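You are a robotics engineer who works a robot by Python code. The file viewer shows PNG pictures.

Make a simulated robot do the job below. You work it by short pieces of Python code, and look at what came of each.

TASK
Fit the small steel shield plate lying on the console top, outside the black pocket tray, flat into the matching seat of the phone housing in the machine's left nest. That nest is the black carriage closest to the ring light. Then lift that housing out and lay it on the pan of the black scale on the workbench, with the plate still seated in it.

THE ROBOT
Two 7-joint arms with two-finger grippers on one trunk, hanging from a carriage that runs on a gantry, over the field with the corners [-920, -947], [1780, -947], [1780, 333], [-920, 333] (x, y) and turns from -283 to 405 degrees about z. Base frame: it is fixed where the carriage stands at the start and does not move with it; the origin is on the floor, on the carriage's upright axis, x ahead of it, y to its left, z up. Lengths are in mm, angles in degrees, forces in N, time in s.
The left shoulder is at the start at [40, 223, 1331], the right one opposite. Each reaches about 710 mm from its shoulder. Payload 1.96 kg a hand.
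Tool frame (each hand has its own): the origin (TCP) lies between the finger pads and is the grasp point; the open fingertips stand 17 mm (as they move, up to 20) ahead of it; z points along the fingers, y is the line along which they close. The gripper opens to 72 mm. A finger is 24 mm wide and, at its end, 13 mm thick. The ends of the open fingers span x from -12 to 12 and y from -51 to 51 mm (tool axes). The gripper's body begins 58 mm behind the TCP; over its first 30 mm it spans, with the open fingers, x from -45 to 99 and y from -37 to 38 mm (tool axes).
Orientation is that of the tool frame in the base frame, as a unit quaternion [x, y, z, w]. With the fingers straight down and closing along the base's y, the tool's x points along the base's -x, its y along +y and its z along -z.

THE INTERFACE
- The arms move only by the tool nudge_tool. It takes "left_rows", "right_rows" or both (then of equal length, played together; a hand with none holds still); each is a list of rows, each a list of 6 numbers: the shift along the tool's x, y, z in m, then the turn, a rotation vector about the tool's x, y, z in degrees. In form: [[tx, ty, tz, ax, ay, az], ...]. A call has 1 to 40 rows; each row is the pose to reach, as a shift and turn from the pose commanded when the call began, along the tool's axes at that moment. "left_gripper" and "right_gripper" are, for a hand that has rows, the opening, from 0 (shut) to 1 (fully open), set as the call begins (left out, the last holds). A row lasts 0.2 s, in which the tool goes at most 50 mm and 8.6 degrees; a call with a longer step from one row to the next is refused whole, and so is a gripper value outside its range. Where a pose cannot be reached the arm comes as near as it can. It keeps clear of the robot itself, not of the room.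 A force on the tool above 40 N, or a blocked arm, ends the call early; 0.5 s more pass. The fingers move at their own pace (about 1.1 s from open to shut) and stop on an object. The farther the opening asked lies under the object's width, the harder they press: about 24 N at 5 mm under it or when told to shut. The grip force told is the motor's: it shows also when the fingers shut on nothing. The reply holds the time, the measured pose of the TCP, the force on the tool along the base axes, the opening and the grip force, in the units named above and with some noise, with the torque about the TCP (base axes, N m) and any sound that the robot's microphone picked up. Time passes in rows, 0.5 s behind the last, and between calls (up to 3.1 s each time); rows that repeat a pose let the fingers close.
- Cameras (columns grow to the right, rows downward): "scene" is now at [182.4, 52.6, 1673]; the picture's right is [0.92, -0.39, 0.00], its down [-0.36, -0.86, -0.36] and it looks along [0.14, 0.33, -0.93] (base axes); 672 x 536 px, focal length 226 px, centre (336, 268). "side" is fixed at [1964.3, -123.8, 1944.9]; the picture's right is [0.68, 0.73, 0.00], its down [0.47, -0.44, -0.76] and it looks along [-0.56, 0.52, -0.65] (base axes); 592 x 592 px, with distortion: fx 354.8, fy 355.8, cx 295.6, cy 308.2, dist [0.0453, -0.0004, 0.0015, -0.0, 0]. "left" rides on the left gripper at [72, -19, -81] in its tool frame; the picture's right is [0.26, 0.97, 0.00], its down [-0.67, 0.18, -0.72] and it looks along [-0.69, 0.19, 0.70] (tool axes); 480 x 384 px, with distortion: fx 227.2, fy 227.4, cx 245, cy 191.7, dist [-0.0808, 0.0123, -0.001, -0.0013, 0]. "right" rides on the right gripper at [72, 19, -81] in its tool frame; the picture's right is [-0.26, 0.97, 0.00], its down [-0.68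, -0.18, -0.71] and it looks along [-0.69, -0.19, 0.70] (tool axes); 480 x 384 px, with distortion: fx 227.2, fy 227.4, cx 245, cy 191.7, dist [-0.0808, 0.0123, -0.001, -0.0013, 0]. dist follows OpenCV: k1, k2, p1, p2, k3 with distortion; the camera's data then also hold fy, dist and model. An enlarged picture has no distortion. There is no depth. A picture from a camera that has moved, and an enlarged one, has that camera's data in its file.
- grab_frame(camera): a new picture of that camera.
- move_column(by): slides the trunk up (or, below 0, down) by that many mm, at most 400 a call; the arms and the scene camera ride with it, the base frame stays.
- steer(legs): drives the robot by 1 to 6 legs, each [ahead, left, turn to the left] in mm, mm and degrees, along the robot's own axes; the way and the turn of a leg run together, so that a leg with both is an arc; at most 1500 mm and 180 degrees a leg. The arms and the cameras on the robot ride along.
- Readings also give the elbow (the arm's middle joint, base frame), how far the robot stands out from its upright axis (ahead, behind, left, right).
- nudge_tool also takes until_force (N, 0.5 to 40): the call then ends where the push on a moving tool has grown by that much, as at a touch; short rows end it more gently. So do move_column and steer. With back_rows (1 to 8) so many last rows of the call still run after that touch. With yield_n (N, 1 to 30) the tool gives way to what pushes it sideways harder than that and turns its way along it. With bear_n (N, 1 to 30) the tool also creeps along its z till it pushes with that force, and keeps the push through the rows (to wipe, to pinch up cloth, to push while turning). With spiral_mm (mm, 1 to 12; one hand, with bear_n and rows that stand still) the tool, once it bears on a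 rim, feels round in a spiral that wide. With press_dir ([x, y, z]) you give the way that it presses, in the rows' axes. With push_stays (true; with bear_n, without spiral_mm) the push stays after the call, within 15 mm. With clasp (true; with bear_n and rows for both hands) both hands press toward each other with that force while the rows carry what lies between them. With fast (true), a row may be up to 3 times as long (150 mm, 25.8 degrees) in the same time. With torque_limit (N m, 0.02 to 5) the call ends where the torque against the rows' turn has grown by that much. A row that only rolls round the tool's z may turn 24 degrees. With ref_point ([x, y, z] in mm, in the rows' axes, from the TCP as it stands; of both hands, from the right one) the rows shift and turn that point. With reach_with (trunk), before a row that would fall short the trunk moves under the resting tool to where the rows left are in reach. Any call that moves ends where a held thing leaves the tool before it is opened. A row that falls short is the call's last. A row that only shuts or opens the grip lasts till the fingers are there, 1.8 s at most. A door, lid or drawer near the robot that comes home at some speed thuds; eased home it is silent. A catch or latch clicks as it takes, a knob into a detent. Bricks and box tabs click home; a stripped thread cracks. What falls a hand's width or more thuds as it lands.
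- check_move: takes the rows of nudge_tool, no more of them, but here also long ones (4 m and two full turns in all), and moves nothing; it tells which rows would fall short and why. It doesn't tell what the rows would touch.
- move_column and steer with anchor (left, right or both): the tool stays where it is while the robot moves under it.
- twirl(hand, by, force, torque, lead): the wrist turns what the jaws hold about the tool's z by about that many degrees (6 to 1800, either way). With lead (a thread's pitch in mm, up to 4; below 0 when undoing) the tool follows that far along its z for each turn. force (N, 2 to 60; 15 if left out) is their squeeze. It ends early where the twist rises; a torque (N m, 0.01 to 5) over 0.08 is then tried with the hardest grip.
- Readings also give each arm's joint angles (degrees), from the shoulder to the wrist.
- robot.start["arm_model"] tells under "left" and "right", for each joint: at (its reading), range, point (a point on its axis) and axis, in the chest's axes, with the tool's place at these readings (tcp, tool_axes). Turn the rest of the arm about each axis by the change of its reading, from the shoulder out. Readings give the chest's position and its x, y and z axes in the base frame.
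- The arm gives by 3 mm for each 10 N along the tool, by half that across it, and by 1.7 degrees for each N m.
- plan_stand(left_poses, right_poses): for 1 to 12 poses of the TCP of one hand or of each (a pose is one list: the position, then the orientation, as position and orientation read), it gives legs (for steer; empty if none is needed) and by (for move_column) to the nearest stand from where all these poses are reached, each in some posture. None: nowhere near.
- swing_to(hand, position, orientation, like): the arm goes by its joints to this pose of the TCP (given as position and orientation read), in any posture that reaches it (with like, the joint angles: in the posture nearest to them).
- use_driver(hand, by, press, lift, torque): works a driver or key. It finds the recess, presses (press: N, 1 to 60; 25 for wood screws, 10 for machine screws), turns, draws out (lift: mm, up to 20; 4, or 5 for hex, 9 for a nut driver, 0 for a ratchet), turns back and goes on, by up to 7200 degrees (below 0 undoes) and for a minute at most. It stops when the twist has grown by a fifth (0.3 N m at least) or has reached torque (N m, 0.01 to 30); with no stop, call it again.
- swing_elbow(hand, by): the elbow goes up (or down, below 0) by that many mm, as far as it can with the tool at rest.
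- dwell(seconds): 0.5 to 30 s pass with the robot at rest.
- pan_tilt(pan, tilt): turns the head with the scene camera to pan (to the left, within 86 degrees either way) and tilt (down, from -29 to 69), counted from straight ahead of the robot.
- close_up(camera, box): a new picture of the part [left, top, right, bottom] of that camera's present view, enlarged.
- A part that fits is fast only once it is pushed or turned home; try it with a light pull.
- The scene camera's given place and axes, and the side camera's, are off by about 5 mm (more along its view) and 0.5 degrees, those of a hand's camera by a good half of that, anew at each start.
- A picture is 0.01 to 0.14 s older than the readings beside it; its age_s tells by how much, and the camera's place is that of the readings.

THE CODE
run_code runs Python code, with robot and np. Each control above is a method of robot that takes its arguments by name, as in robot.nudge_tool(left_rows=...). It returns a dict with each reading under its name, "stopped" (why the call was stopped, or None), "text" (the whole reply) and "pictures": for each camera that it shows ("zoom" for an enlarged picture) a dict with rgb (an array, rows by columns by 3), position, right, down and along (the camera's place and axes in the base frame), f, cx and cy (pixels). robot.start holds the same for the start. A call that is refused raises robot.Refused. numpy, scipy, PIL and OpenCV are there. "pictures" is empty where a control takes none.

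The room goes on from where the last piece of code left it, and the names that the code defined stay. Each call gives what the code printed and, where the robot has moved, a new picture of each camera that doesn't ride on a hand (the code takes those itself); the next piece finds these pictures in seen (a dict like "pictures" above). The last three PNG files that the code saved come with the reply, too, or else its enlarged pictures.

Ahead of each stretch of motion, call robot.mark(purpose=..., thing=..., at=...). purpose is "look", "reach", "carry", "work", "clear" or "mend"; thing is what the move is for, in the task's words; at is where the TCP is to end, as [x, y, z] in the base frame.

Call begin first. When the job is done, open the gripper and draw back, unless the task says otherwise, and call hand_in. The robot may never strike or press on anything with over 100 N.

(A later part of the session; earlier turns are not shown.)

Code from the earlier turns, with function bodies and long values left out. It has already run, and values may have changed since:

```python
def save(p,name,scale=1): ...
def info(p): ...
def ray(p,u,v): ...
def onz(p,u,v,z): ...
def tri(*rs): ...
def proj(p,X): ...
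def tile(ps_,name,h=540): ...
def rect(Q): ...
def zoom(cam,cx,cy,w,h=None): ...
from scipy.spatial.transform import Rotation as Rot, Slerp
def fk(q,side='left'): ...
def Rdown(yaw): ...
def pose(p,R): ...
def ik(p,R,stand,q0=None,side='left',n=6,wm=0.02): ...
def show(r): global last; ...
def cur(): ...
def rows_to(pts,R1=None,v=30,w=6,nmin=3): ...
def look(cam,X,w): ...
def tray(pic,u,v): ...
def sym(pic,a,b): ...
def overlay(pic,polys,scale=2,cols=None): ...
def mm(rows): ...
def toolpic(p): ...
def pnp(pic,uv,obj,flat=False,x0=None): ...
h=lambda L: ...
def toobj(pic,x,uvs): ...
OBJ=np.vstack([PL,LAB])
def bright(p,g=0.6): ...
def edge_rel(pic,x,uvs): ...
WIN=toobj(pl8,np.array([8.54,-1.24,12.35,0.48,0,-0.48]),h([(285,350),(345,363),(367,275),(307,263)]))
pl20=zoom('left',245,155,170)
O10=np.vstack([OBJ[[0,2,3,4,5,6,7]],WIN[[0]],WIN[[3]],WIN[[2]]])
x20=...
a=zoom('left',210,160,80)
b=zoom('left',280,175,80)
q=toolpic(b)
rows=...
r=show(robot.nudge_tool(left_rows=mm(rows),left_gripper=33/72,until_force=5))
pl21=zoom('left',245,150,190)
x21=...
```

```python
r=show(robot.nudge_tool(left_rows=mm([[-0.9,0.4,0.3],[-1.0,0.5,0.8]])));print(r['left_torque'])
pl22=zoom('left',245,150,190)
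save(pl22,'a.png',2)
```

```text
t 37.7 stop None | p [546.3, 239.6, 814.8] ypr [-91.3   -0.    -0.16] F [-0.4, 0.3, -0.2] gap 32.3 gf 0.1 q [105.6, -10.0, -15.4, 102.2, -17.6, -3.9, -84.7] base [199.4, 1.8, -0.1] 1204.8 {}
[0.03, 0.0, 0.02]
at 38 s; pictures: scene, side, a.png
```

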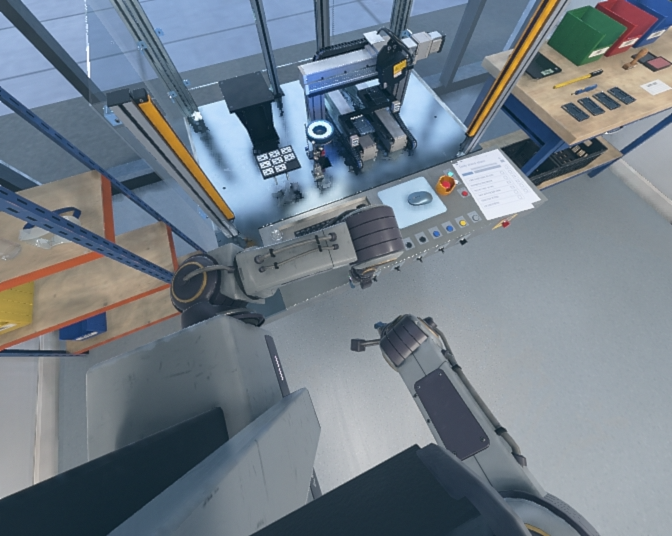

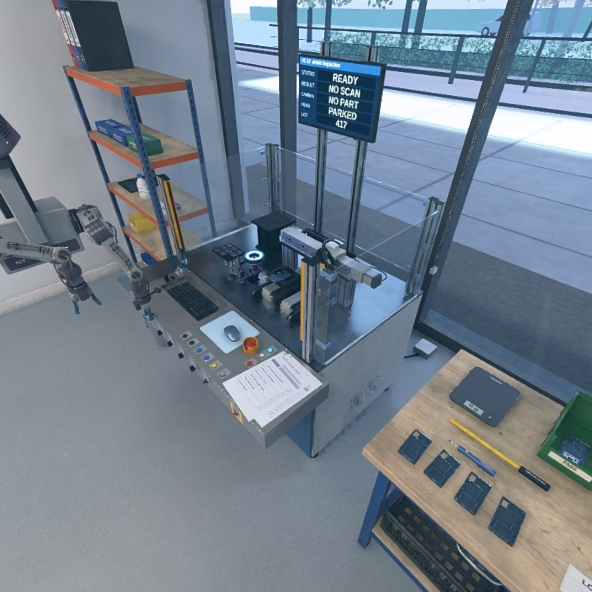

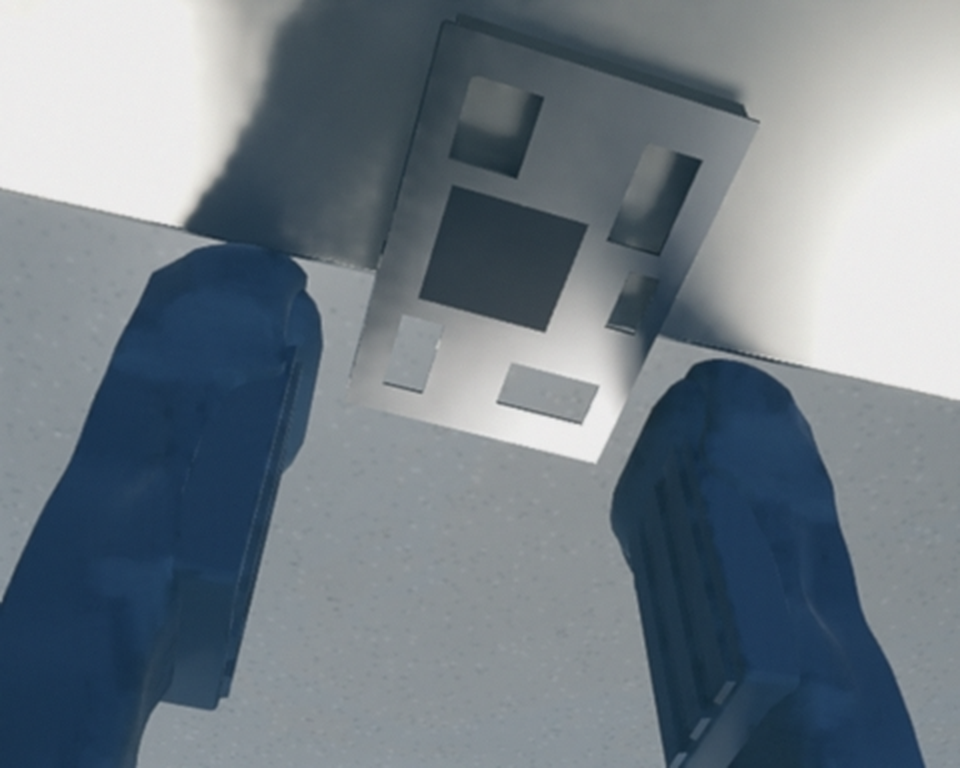

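```python
x22=pnp(pl22,h([(443,23),(597,464),(760,122),(452,185),(418,297),(546,331),(588,225),(582,424),(496,402),(513,363)]),O10,x0=[0,0,15,-90,0,0.]);print(x22)
assert 6<x22[0][2]<7.8
r=show(robot.nudge_tool(left_rows=mm([[0,0,0]]*2),left_gripper=21.5/72));print(r['left_torque'])
pl23=zoom('left',245,150,190)
save(pl23,'a.png',2);save(look('side',[549,252,808],36),'b.png',1.5)
```

```text
(array([ 24.84,  -1.25,   7.14, -88.68,  -0.4 ,  -0.69]), 0.77)
t 38.8 stop None | p [546.4, 239.5, 814.8] ypr [-91.3   -0.    -0.16] F [0.8, 1.0, -0.1] gap 26.1 gf 14.8 q [105.6, -10.0, -15.4, 102.2, -17.6, -3.9, -84.7] base [199.4, 1.8, -0.1] 1204.9 {'left_mean force': [-0.16, 0.18, 0.19], 'right_mean force': [0.21, 0.03, 0.18]}
[-0.01, 0.0, 0.01]
at 39 s; pictures: scene, side, a.png, b.png
```

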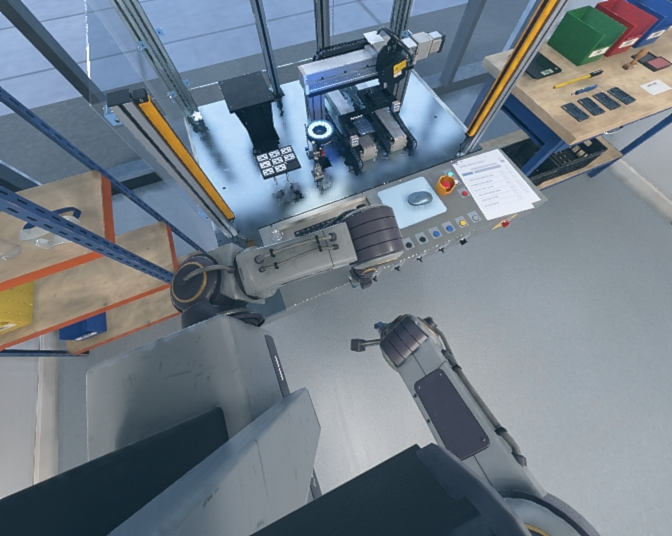

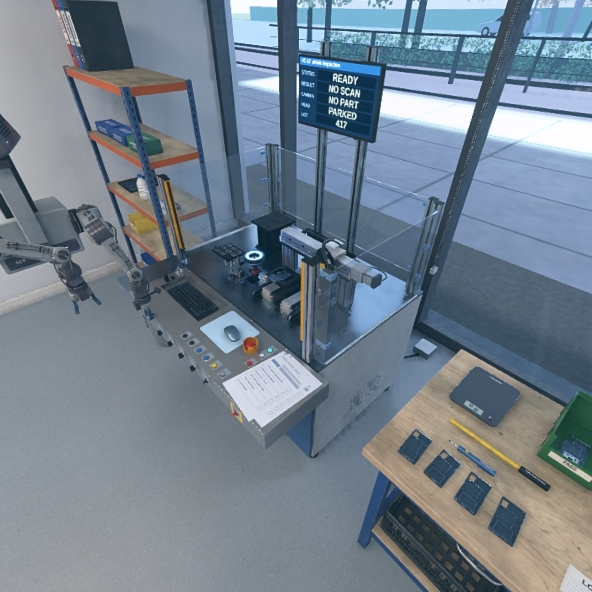

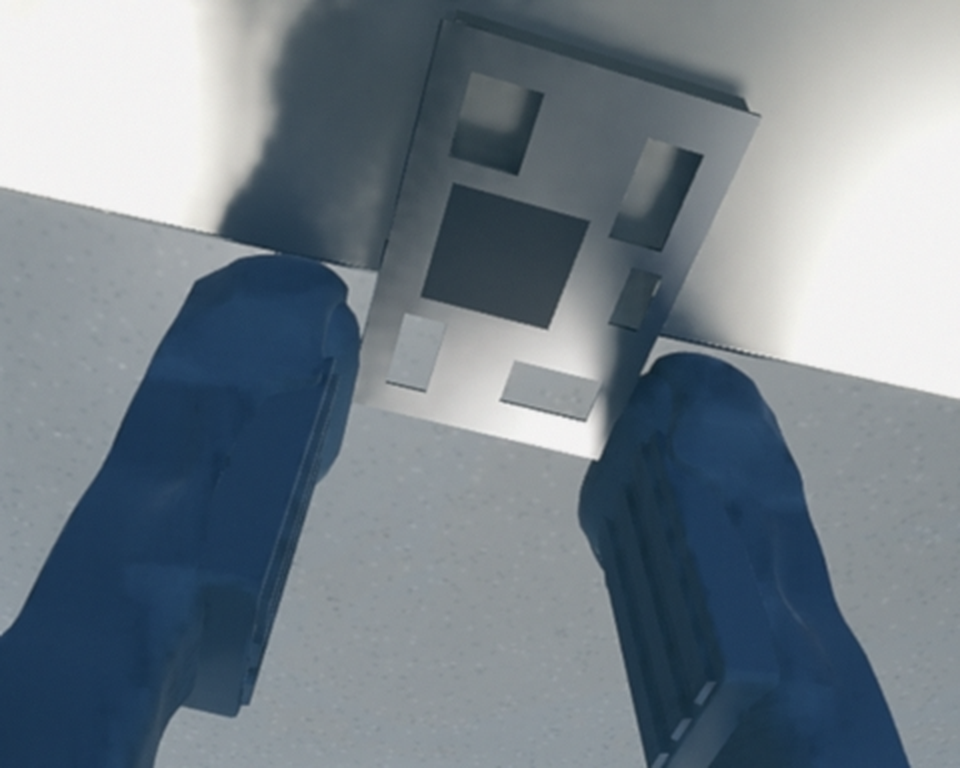

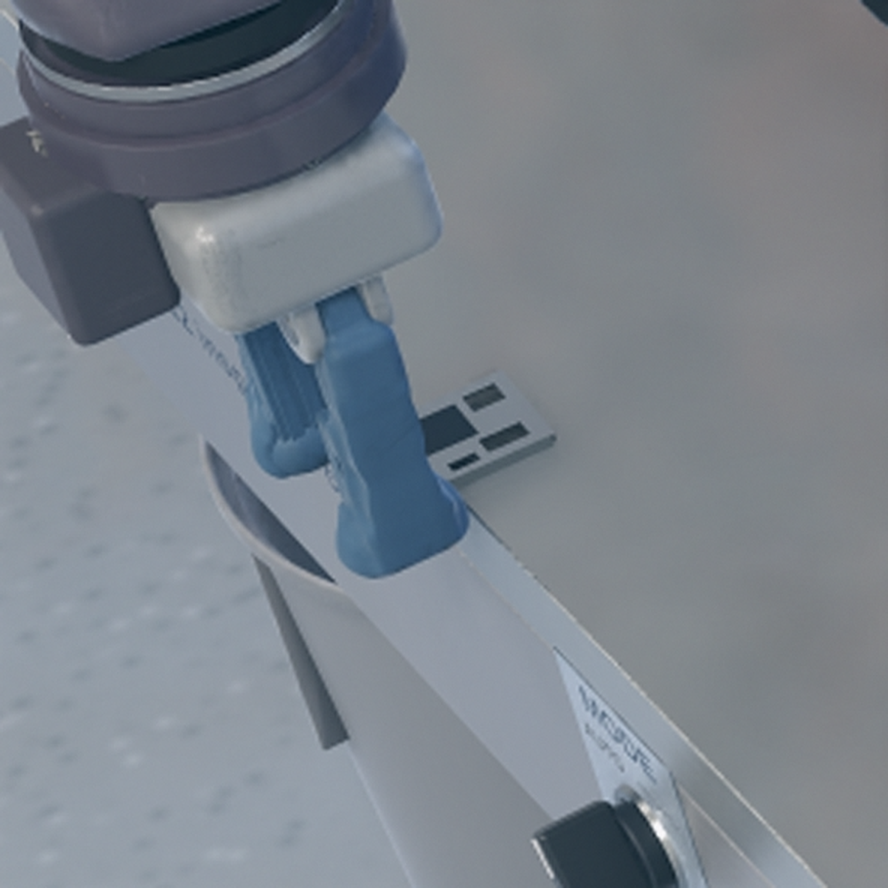

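```python
robot.mark(purpose='carry',thing='shield plate',at=[823,740,925])
r=show(robot.nudge_tool(left_rows=mm([[0,0,-2],[0,0,-5],[1.5,0,-8.5],[5,0,-11.5],[11,0,-14],[18,0,-16],[24,0,-17.5]])))
pl24=zoom('left',245,150,190)
save(pl24,'a.png',2);save(look('side',[549,275,820],36),'b.png',1.5)
```

```text
t 40.7 stop None | p [547.7, 264.6, 832.9] ypr [-91.3   -0.    -0.16] F [1.0, -0.7, -1.5] gap 26.1 gf 14.5 q [108.5, -7.5, -18.4, 104.2, -19.9, -5.1, -88.4] base [199.4, 1.8, -0.1] 1204.9 {}
at 41 s; pictures: scene, side, a.png, b.png
```

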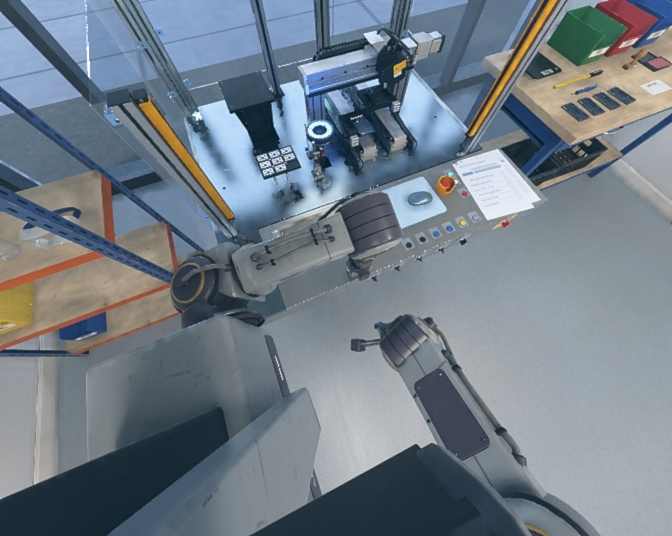

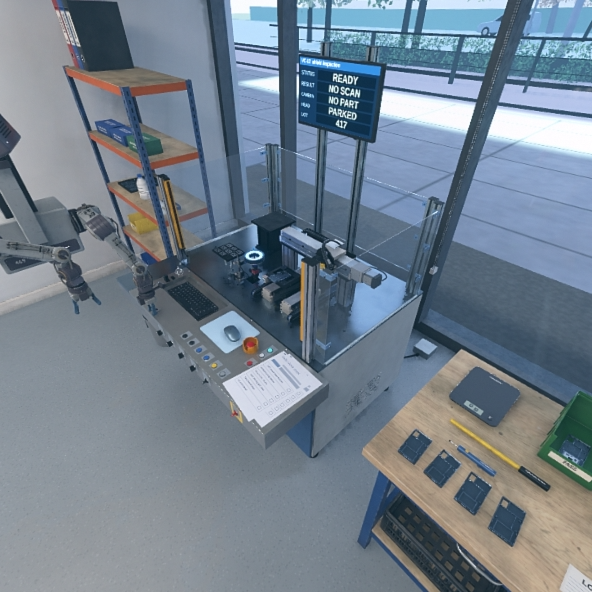

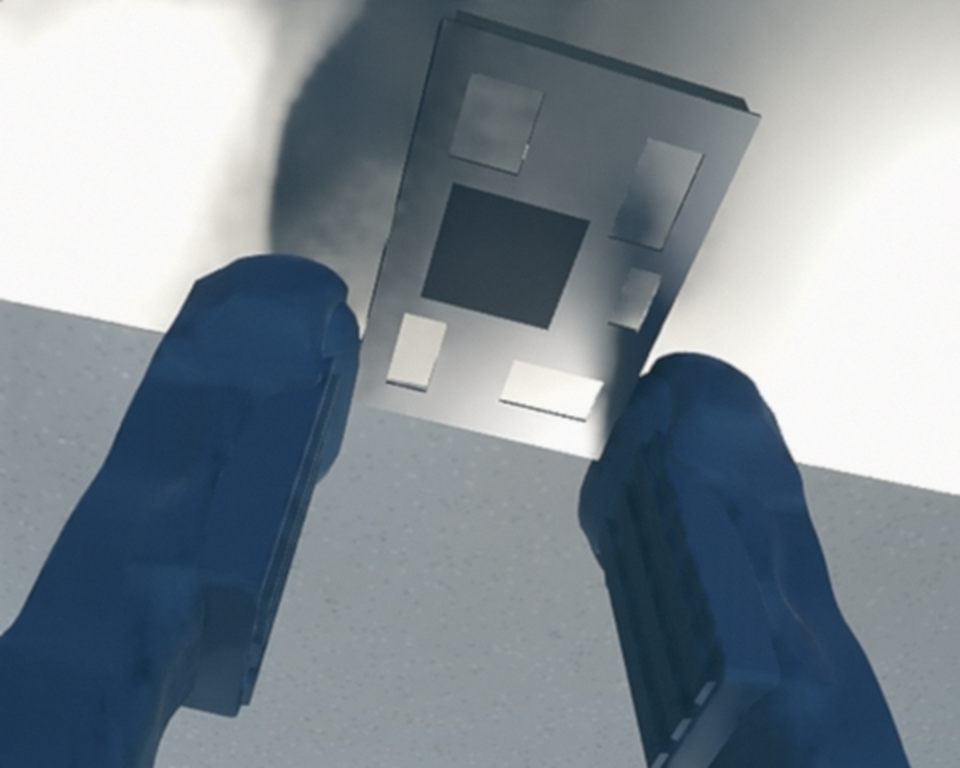

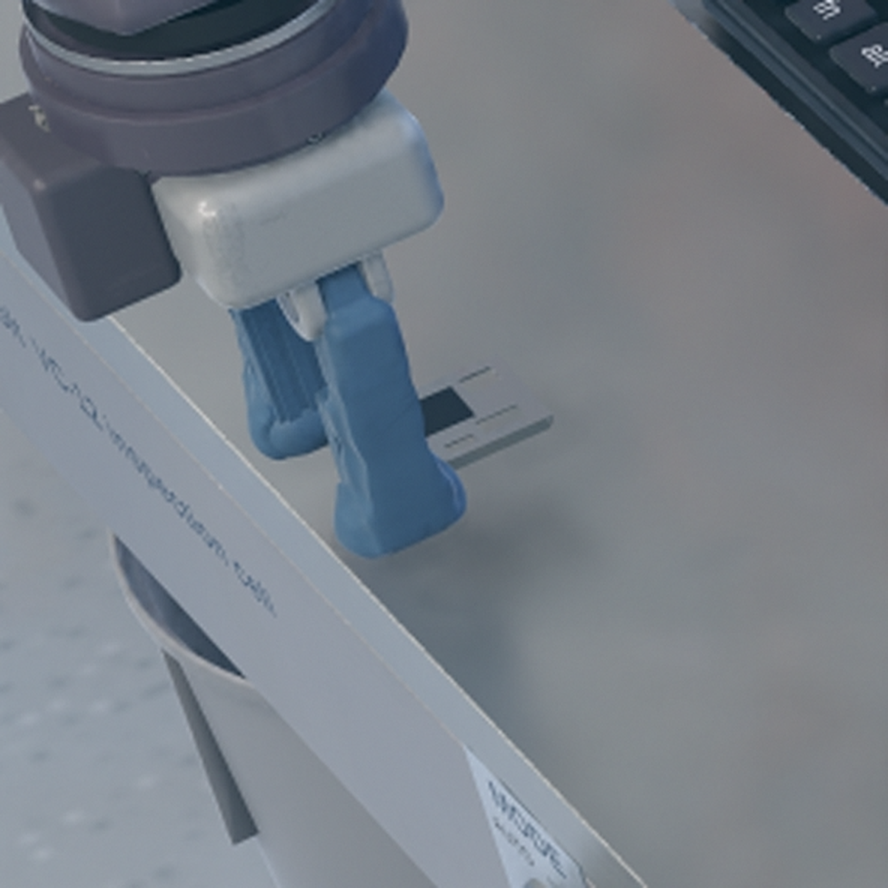

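```python
x24=pnp(pl24,h([(443,21),(761,116),(453,183),(420,296),(548,329),(589,221),(585,421),(498,400),(515,360)]),O10[[0,2,3,4,5,6,7,8,9]],x0=[0,0,15,-90,0,0.]);print(x24)
st=(550,317,0,1205)
for k,(p_,R_) in {'push':([825,735,918],Rdown(0)),'seat':([843,818,920],Rot.from_euler('y',-14,degrees=True).as_matrix()@Rdown(0)),'grasp':([825,855,905],Rdown(90)),'grasp-':([825,855,905],Rdown(-90))}.items():
    print(k,ik(p_,R_,st,n=0)[0])
rows=rows_to([[547,300,900],[473,402,960]],Rdown(0),w=8)
print(len(rows),robot.check_move(left_rows=rows)['text'])
r=show(robot.nudge_tool(left_rows=rows));print(r['stands out'],r['left_elbow'])
if r['stopped'] is None and r['left_finger_gap']>25:
    r=show(robot.steer(legs=[[350,315,0]]));print(r['stands out'],r['left_elbow'])
f=robot.grab_frame(camera='left')['pictures']['left'];save(f,'a.png',2)
```

```text
(array([ 25.15,  -1.2 ,   7.13, -88.97,   1.06,  -0.82]), 0.65)
push (np.float64(0.0066), 0.0, array([125.,  13., -42., 116., -27., -11., -30.]), array([ 806.,  616., 1331.]))
seat (np.float64(0.0032), 0.0, array([122.,  27., -52., 103., -42.,  -6., -37.]), array([ 787.,  678., 1308.]))
grasp (np.float64(0.0017), 0.0, array([116.,  31., -49.,  89., -35., -23.,  57.]), array([ 789.,  691., 1283.]))
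grasp- (np.float64(0.0066), 0.0, array([ 110.,   27.,  -55.,   87.,  -46.,  -20., -117.]), array([ 802.,  680., 1267.]))
15 every row is in reach
t 44.2 stop None | p [472.6, 401.5, 959.2] ypr [-0.34  0.11 -0.  ] F [-0.4, 0.2, 0.1] gap 26.1 gf 14.4 q [139.9, 14.7, -37.0, 122.9, -13.9, -16.3, -33.7] base [199.4, 1.8, -0.1] 1204.9 {}
[355.0, 94.0, 450.0, 282.0] [417.1, 305.6, 1382.8]
t 47.1 stop None | p [819.4, 724.1, 958.3] ypr [0.11 0.11 0.  ] F [-0.7, -0.3, -0.2] gap 26.1 gf 14.4 q [139.9, 14.7, -37.1, 122.9, -13.9, -16.2, -33.8] base [548.1, 320.2, 0.1] 1205.9 {}
[355.0, 94.0, 449.0, 282.0] [763.6, 627.0, 1380.3]
at 47 s; pictures: scene, side, a.png
```

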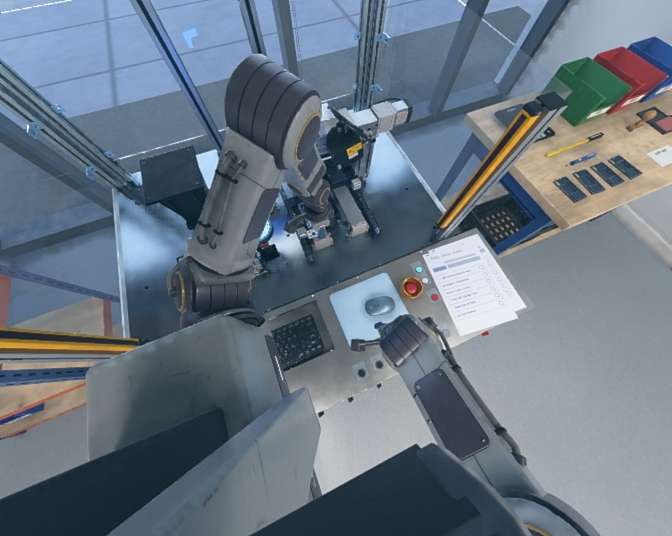

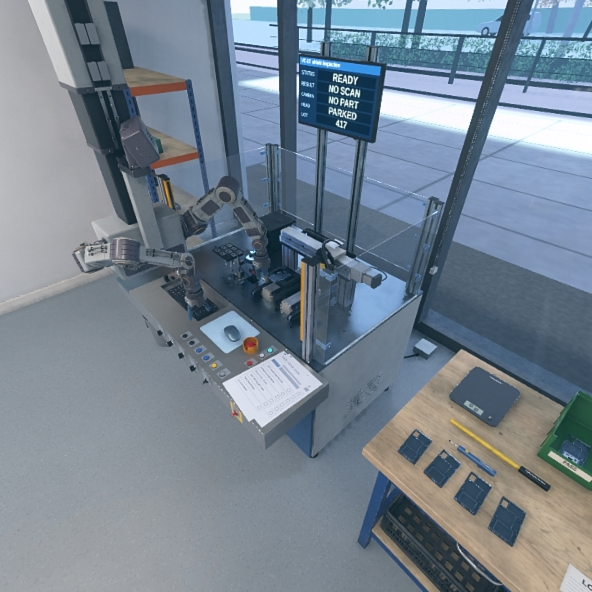

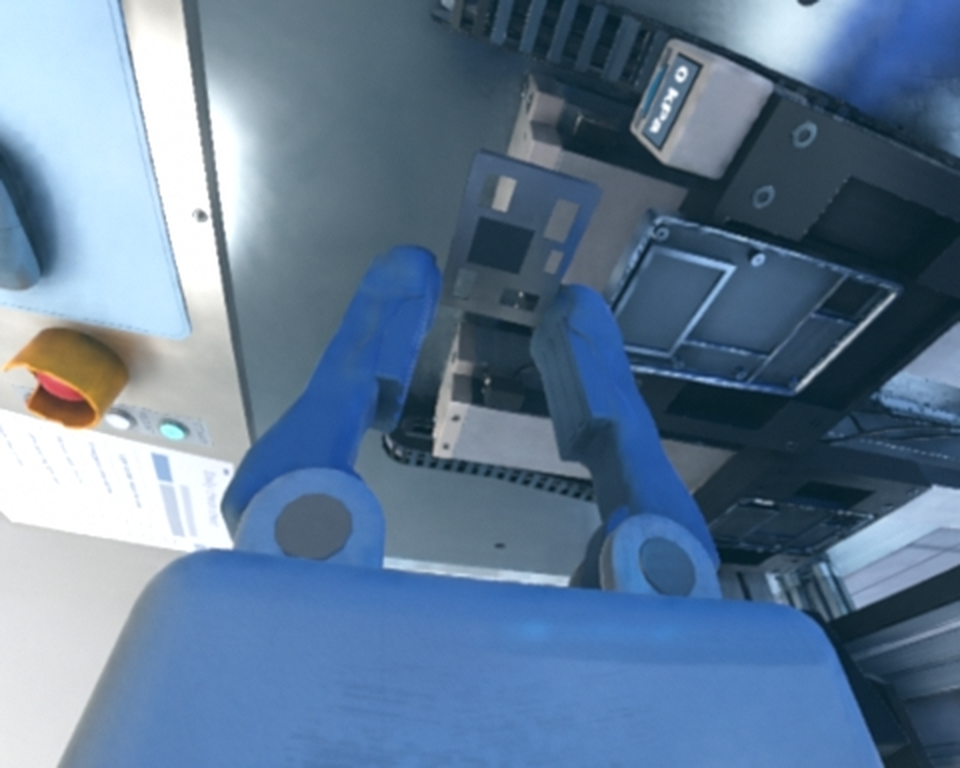

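```python
h1=zoom('left',375,130,200);save(h1,'a.png',3)
h1b=zoom('left',350,145,110);save(h1b,'b.png',3)
save(look('side',[823,790,920],50),'c.png',1.5)
```

```text
at 47 s; pictures: a.png, b.png, c.png
```

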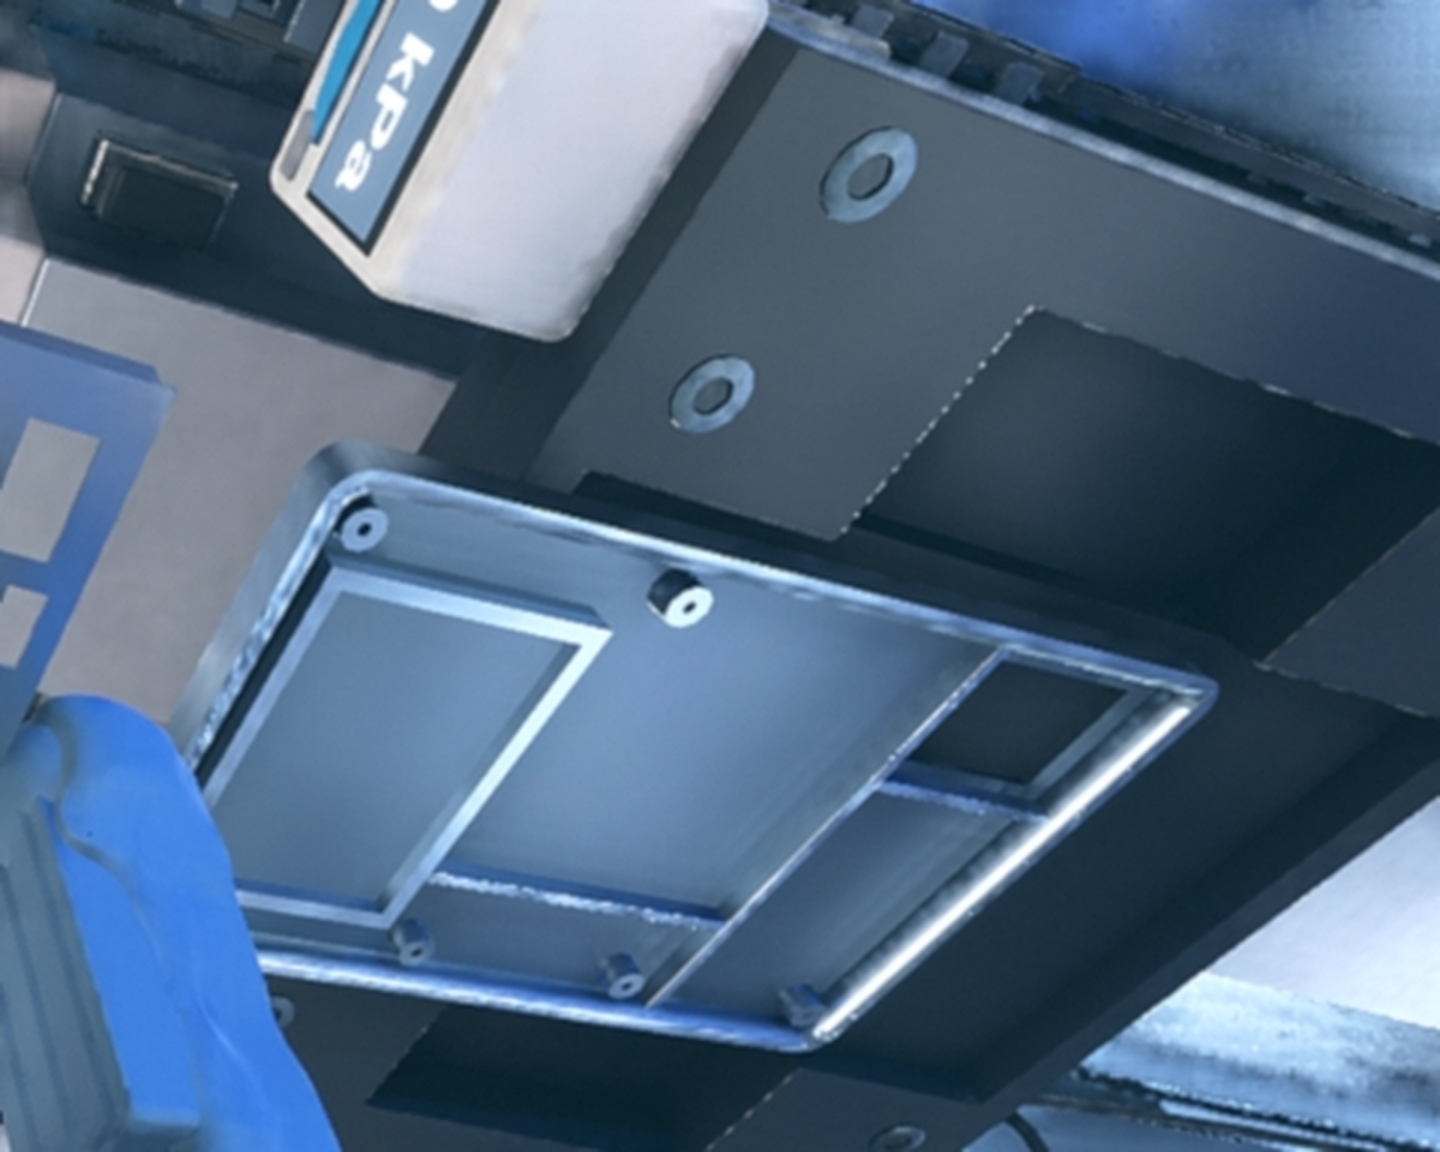

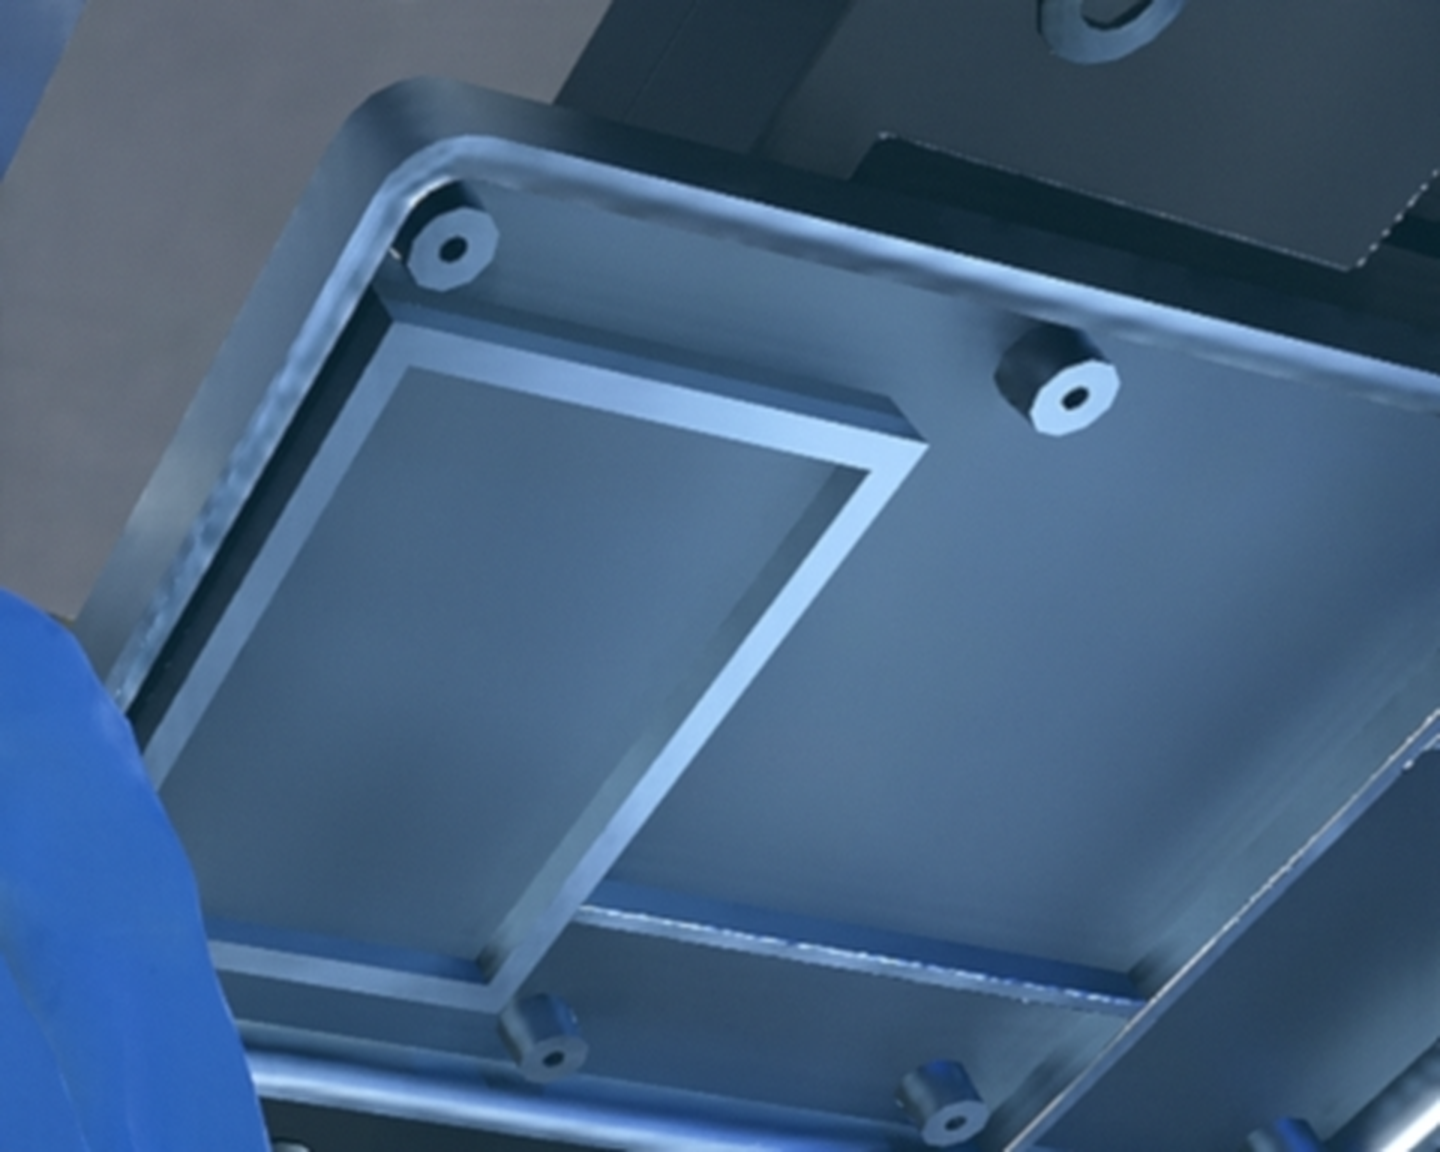

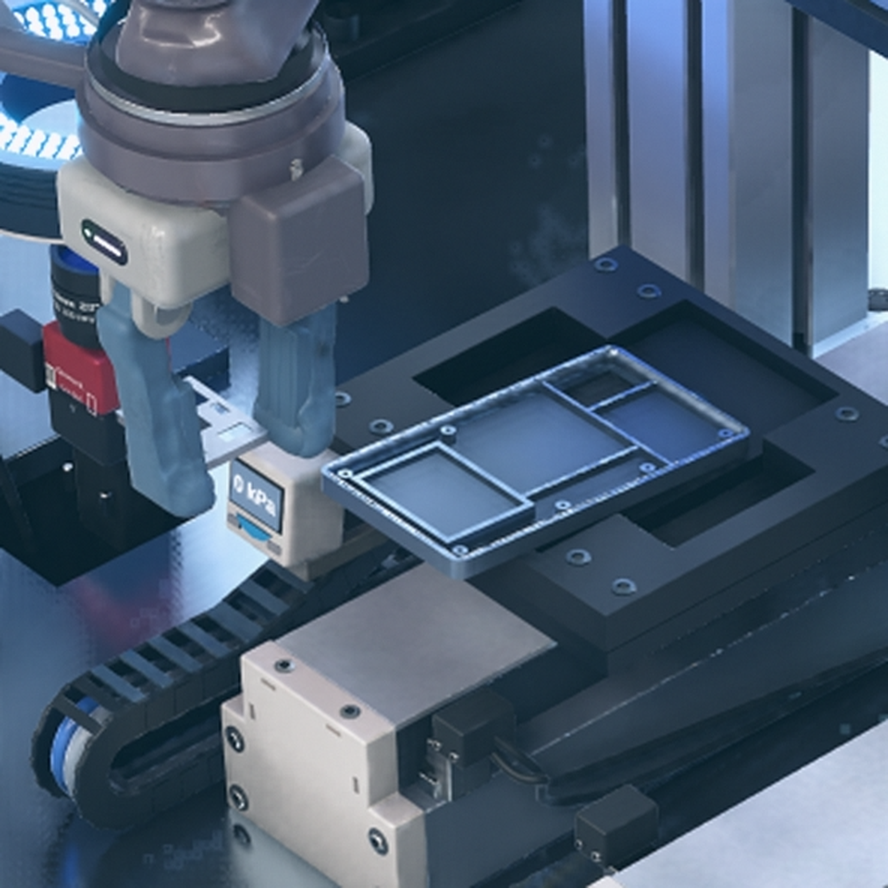

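```python
t3=lambda L:[(u/3,v/3) for u,v in L]
BOSS=np.array([[25,-50,0],[25,-12,0],[-25,-12,0],[-25,20,0],[-25,50,0],[-25,-50,0.]])
xh=pnp(h1,t3([(364,528),(689,607),(416,947),(626,985),(807,1014)]),BOSS[:5],x0=[0,100,55,0,0,4.]);print(xh)
xh2=pnp(h1b,t3([(453,249),(1074,398),(553,1058),(955,1122)]),BOSS[:4],x0=[0,100,55,0,0,4.]);print(xh2)
def toobjz(pic,x,uvs,z):
    Rr=Rot.from_euler('ZYX',x[3:],degrees=True).as_matrix();xx=x.copy();xx[:3]+=Rr@[0,0,z];return toobj(pic,xx,uvs)[:,:2]
for z in (-1,0,1,2):
    print(z,toobjz(h1b,xh[0],t3([(410,365),(871,470),(490,984),(394,320),(930,444),(501,1011)]),z).round(1).tolist())
for z in (3,4,5):
    print('floor',z,toobjz(h1b,xh[0],t3([(889,396),(476,959)]),z).round(1).tolist())
for z in (-3,-2,-1,0):
    print('wall',z,toobjz(h1b,xh[0],t3([(800,215),(700,1128),(290,390)]),z).round(1).tolist())
NEST=np.array([[61.8,-51,0],[43,-51,0],[-43,-51,0],[-43,51.5,0],[56.5,-27.5,0.7],[33.2,-27.5,.7],[33.2,27.5,.7],[-56.5,-27.5,.7],[-33.2,58,.7]])
xn=pnp(h1,t3([(870,176),(713,394),(276,1011),(898,1141),(1030,305),(841,540),(1256,664),(366,1105),(985,1102)]),NEST,x0=[0,130,58,0,0,0.]);print(xn)
print('lip',toobjz(h1b,xn[0],t3([(883,133),(820,45)]),0.7))
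```

```text
(array([-2.94, 99.88, 51.96,  0.02,  0.59,  3.73]), 0.33)
(array([-2.71, 99.42, 51.27, -0.07,  0.01,  4.34]), 0.05)
-1 [[18.9, -49.2], [19.0, -21.0], [-19.7, -20.4], [21.0, -51.4], [21.2, -18.8], [-21.7, -18.4]]
0 [[18.4, -48.6], [18.6, -20.1], [-20.5, -19.6], [20.6, -50.8], [20.7, -17.9], [-22.5, -17.5]]
1 [[18.0, -48.0], [18.1, -19.2], [-21.2, -18.7], [20.1, -50.2], [20.3, -17.1], [-23.3, -16.6]]
2 [[17.5, -47.3], [17.7, -18.4], [-22.0, -17.8], [19.7, -49.6], [19.9, -16.2], [-24.1, -15.7]]
floor 3 [[21.5, -19.6], [-21.0, -19.1]]
floor 4 [[21.0, -18.8], [-21.7, -18.3]]
floor 5 [[20.6, -17.9], [-22.5, -17.4]]
wall -3 [[31.7, -35.8], [-27.0, -0.5], [17.1, -55.9]]
wall -2 [[31.4, -35.1], [-27.9, 0.6], [16.6, -55.3]]
wall -1 [[31.0, -34.3], [-28.7, 1.6], [16.1, -54.7]]
wall 0 [[30.6, -33.5], [-29.6, 2.7], [15.7, -54.1]]
(array([ -2.46, 128.79,  54.28,  -0.  ,  -0.75,   0.01]), 1.33)
lip [[ 33.1  -57.11]
 [ 36.18 -63.04]]
at 47 s; pictures: none, as the robot has not moved
```

```python
for z in (-1,-0.5,0):
    print(z,toobjz(h1b,xh2[0],t3([(410,365),(871,470),(490,984),(394,320),(930,444),(501,1011)]),z).round(1).tolist())
for z in (2,3,4,5):
    print('floor',z,toobjz(h1b,xh2[0],t3([(889,396),(476,959)]),z).round(1).tolist())
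robot.mark(purpose='work',thing='phone housing',at=[828.5,773,920.5])
p,R=cur()
rows=rows_to([p+R@[-8,3,30],p+R@[-9.2,11,37.3]],None,v=12)
r=show(robot.nudge_tool(left_rows=rows))
h2=zoom('left',355,170,220);save(h2,'a.png',3)
save(look('side',[823,790,910],40),'c.png',1.5)
```

```text
-1 [[19.2, -49.4], [19.1, -21.0], [-19.1, -20.9], [21.3, -51.5], [21.2, -18.9], [-21.1, -18.8]]
-0.5 [[18.9, -49.0], [18.9, -20.6], [-19.5, -20.4], [21.0, -51.2], [21.0, -18.4], [-21.5, -18.4]]
0 [[18.7, -48.7], [18.7, -20.2], [-19.8, -20.0], [20.8, -50.9], [20.8, -18.0], [-21.9, -17.9]]
floor 2 [[22.0, -20.5], [-19.6, -20.4]]
floor 3 [[21.6, -19.6], [-20.4, -19.5]]
floor 4 [[21.1, -18.7], [-21.1, -18.7]]
floor 5 [[20.7, -17.9], [-21.9, -17.8]]
t 48.8 stop None | p [829.8, 737.2, 922.7] ypr [0.11 0.11 0.11] F [0.4, 0.5, 0.6] gap 26.1 gf 14.2 q [131.6, 19.2, -33.9, 116.3, -14.0, -13.5, -33.2] base [548.4, 320.4, 0.1] 1205.5 {}
at 49 s; pictures: scene, side, a.png, c.png
```

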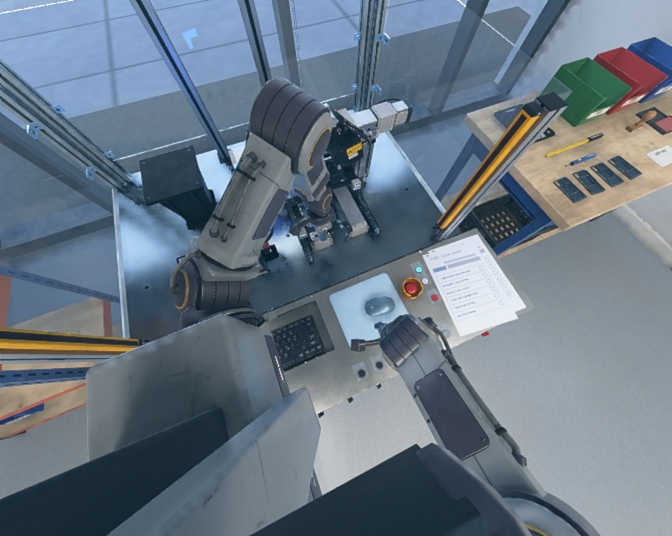

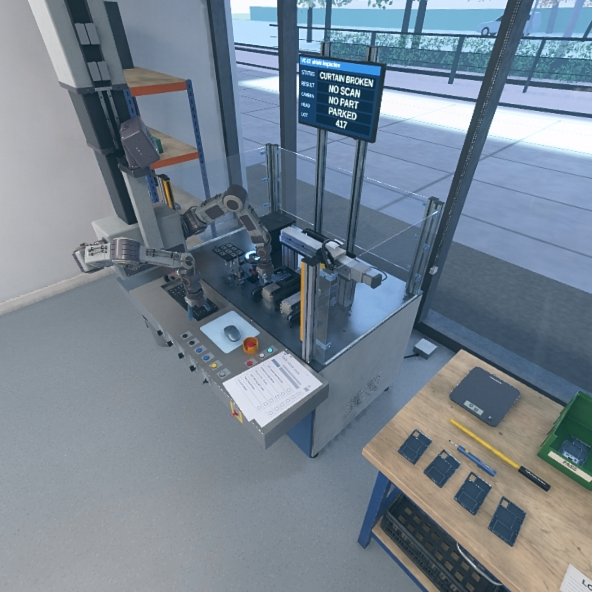

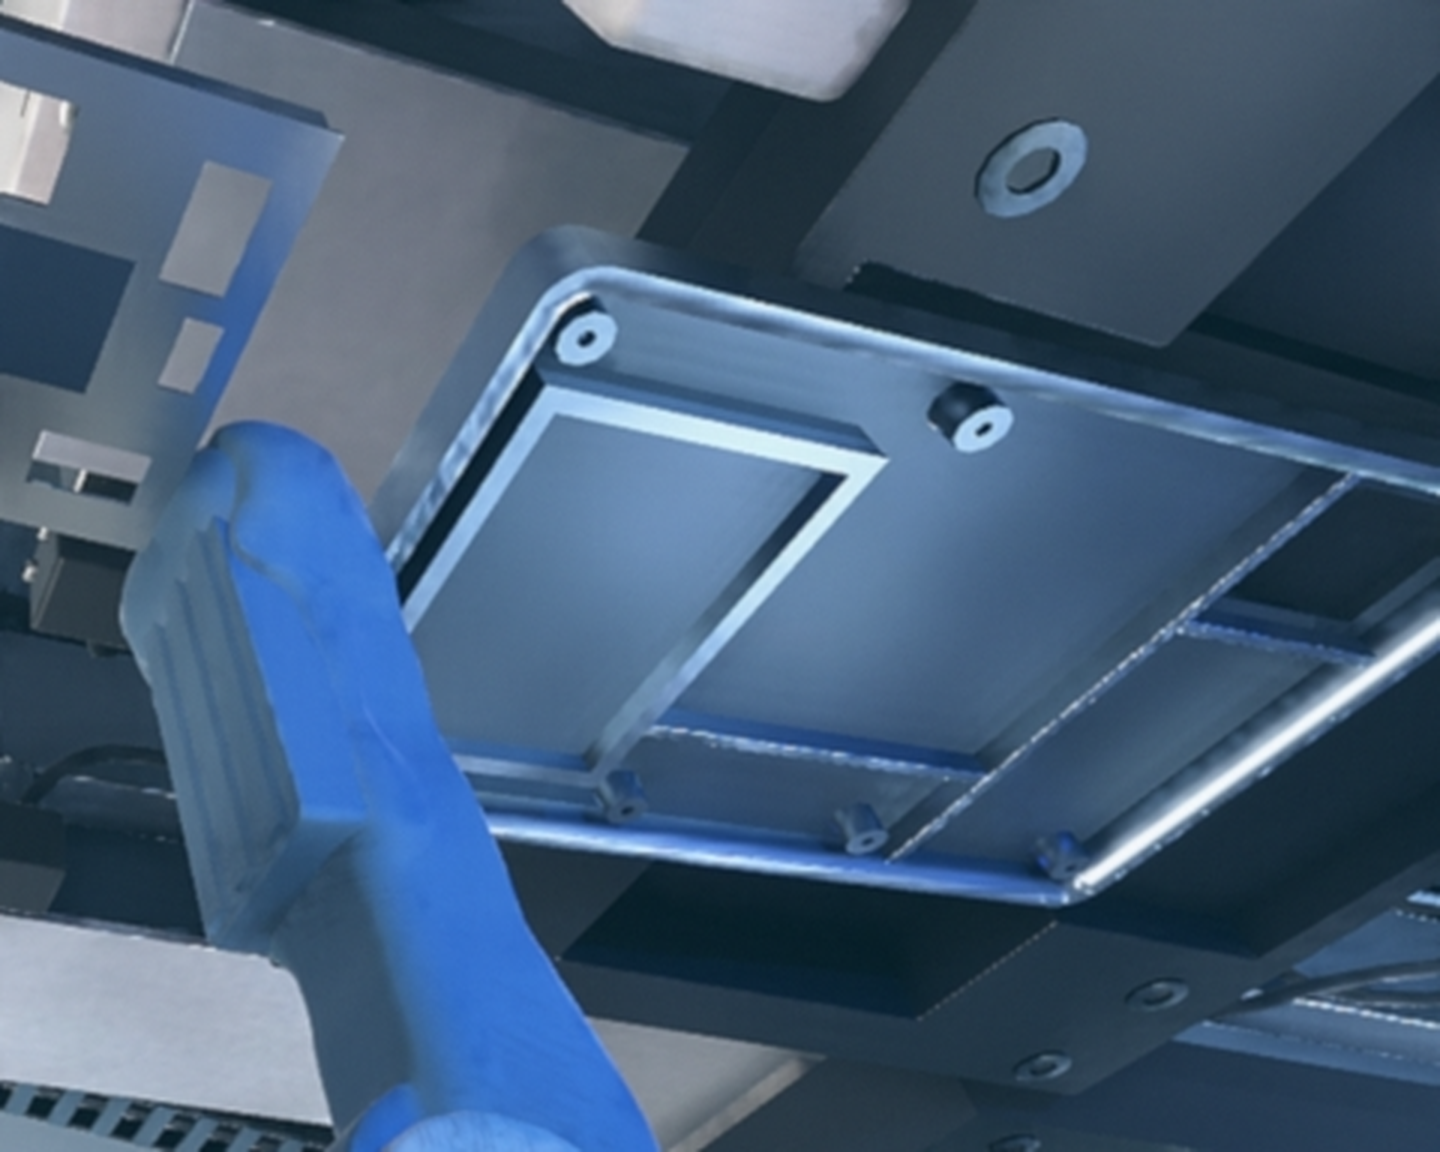

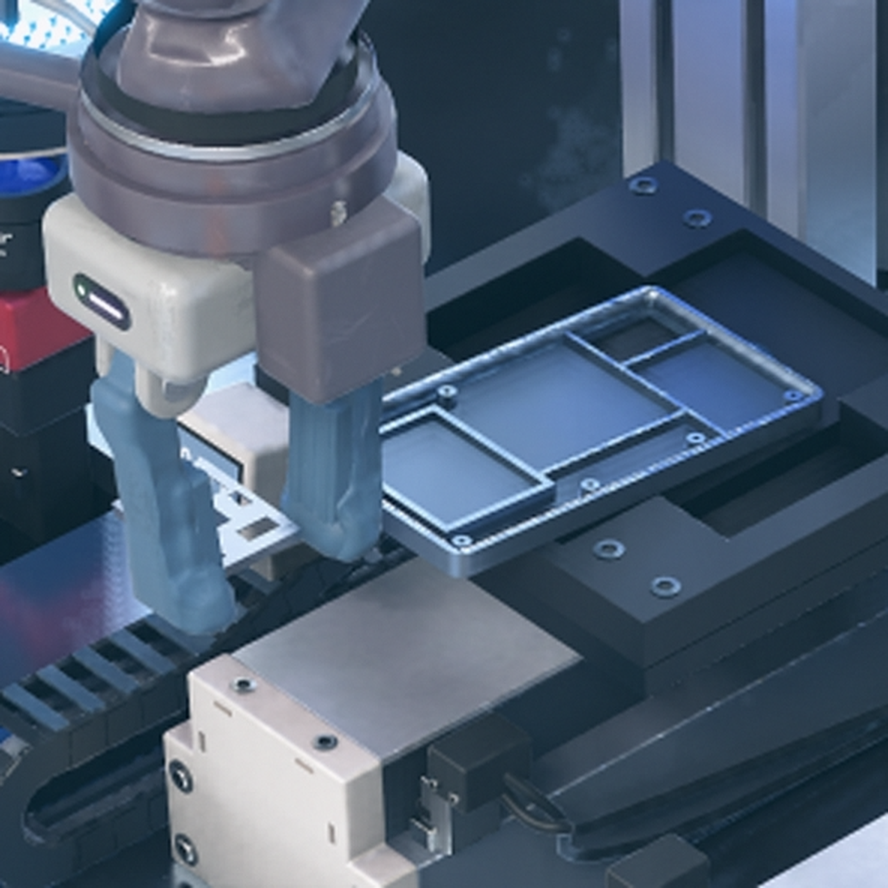

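```python
SEAT=np.array([[19.15,-49.35,-1],[19.15,-21,-1],[-19.15,-21,-1],[-19.15,-49.35,-1]]);SEATO=np.array([[21.2,-51.45,-1],[21.2,-18.9,-1],[-21.2,-18.9,-1],[-21.2,-51.45,-1]])
xh=pnp(h2,t3([(587,338),(983,429),(627,811),(867,842),(560,413),(847,476),(549,387),(888,460)]),np.vstack([BOSS[:4],SEAT[:2],SEATO[:2]]),x0=[0,100,15,0,0,4.]);print(xh)
xn=pnp(h2,t3([(1031,169),(1158,995),(1043,1067),(1165,346),(861,263),(562,958),(917,1020),(1256,957)]),np.array([[43,-51,0],[-43,51.5,0],[-61.8,51.5,0],[33.1,-27.5,.7],[33.1,-57.5,.7],[-56.5,-27.5,.7],[-56.5,27.5,.7],[-33.1,58,.7]]),x0=[0,120,18,0,0,0.]);print(xn)
ztop=xn[0][2]+0.7;ylip=xn[0][1]-57.7
print('nest top',ztop,'lip',ylip)
```

```text
(array([ 7.42, 87.88, 14.46,  0.05, -0.3 ,  4.45]), 0.6)
(array([  7.85, 116.28,  16.74,   0.06,  -0.36,   0.04]), 1.4)
nest top 17.439999999999998 lip 58.58
at 49 s; pictures: none, as the robot has not moved
```

```python
ys=[3,7,11.5,16,20.5,25,29,32.5,35]
r=show(robot.nudge_tool(left_rows=mm([[min(1,y/7),y,0.2] for y in ys]),until_force=4))
h3=zoom('left',355,170,220);save(h3,'a.png',3)
save(look('side',[823,820,905],40),'c.png',1.5)
```

```text
t 51.1 stop stopped in row 9 (left hand): the force on the tool changed by as much as was asked; the commanded pose now lies on the row's line, as far along as the tool got | p [828.8, 765.5, 924.5] ypr [0.11 0.11 0.11] F [-0.4, 0.5, 2.2] gap 26.1 gf 14.5 q [131.0, 22.5, -37.1, 111.7, -15.2, -16.5, -36.2] base [548.4, 320.5, 0.1] 1205.4 {}
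at 51 s; pictures: scene, side, a.png, c.png
```

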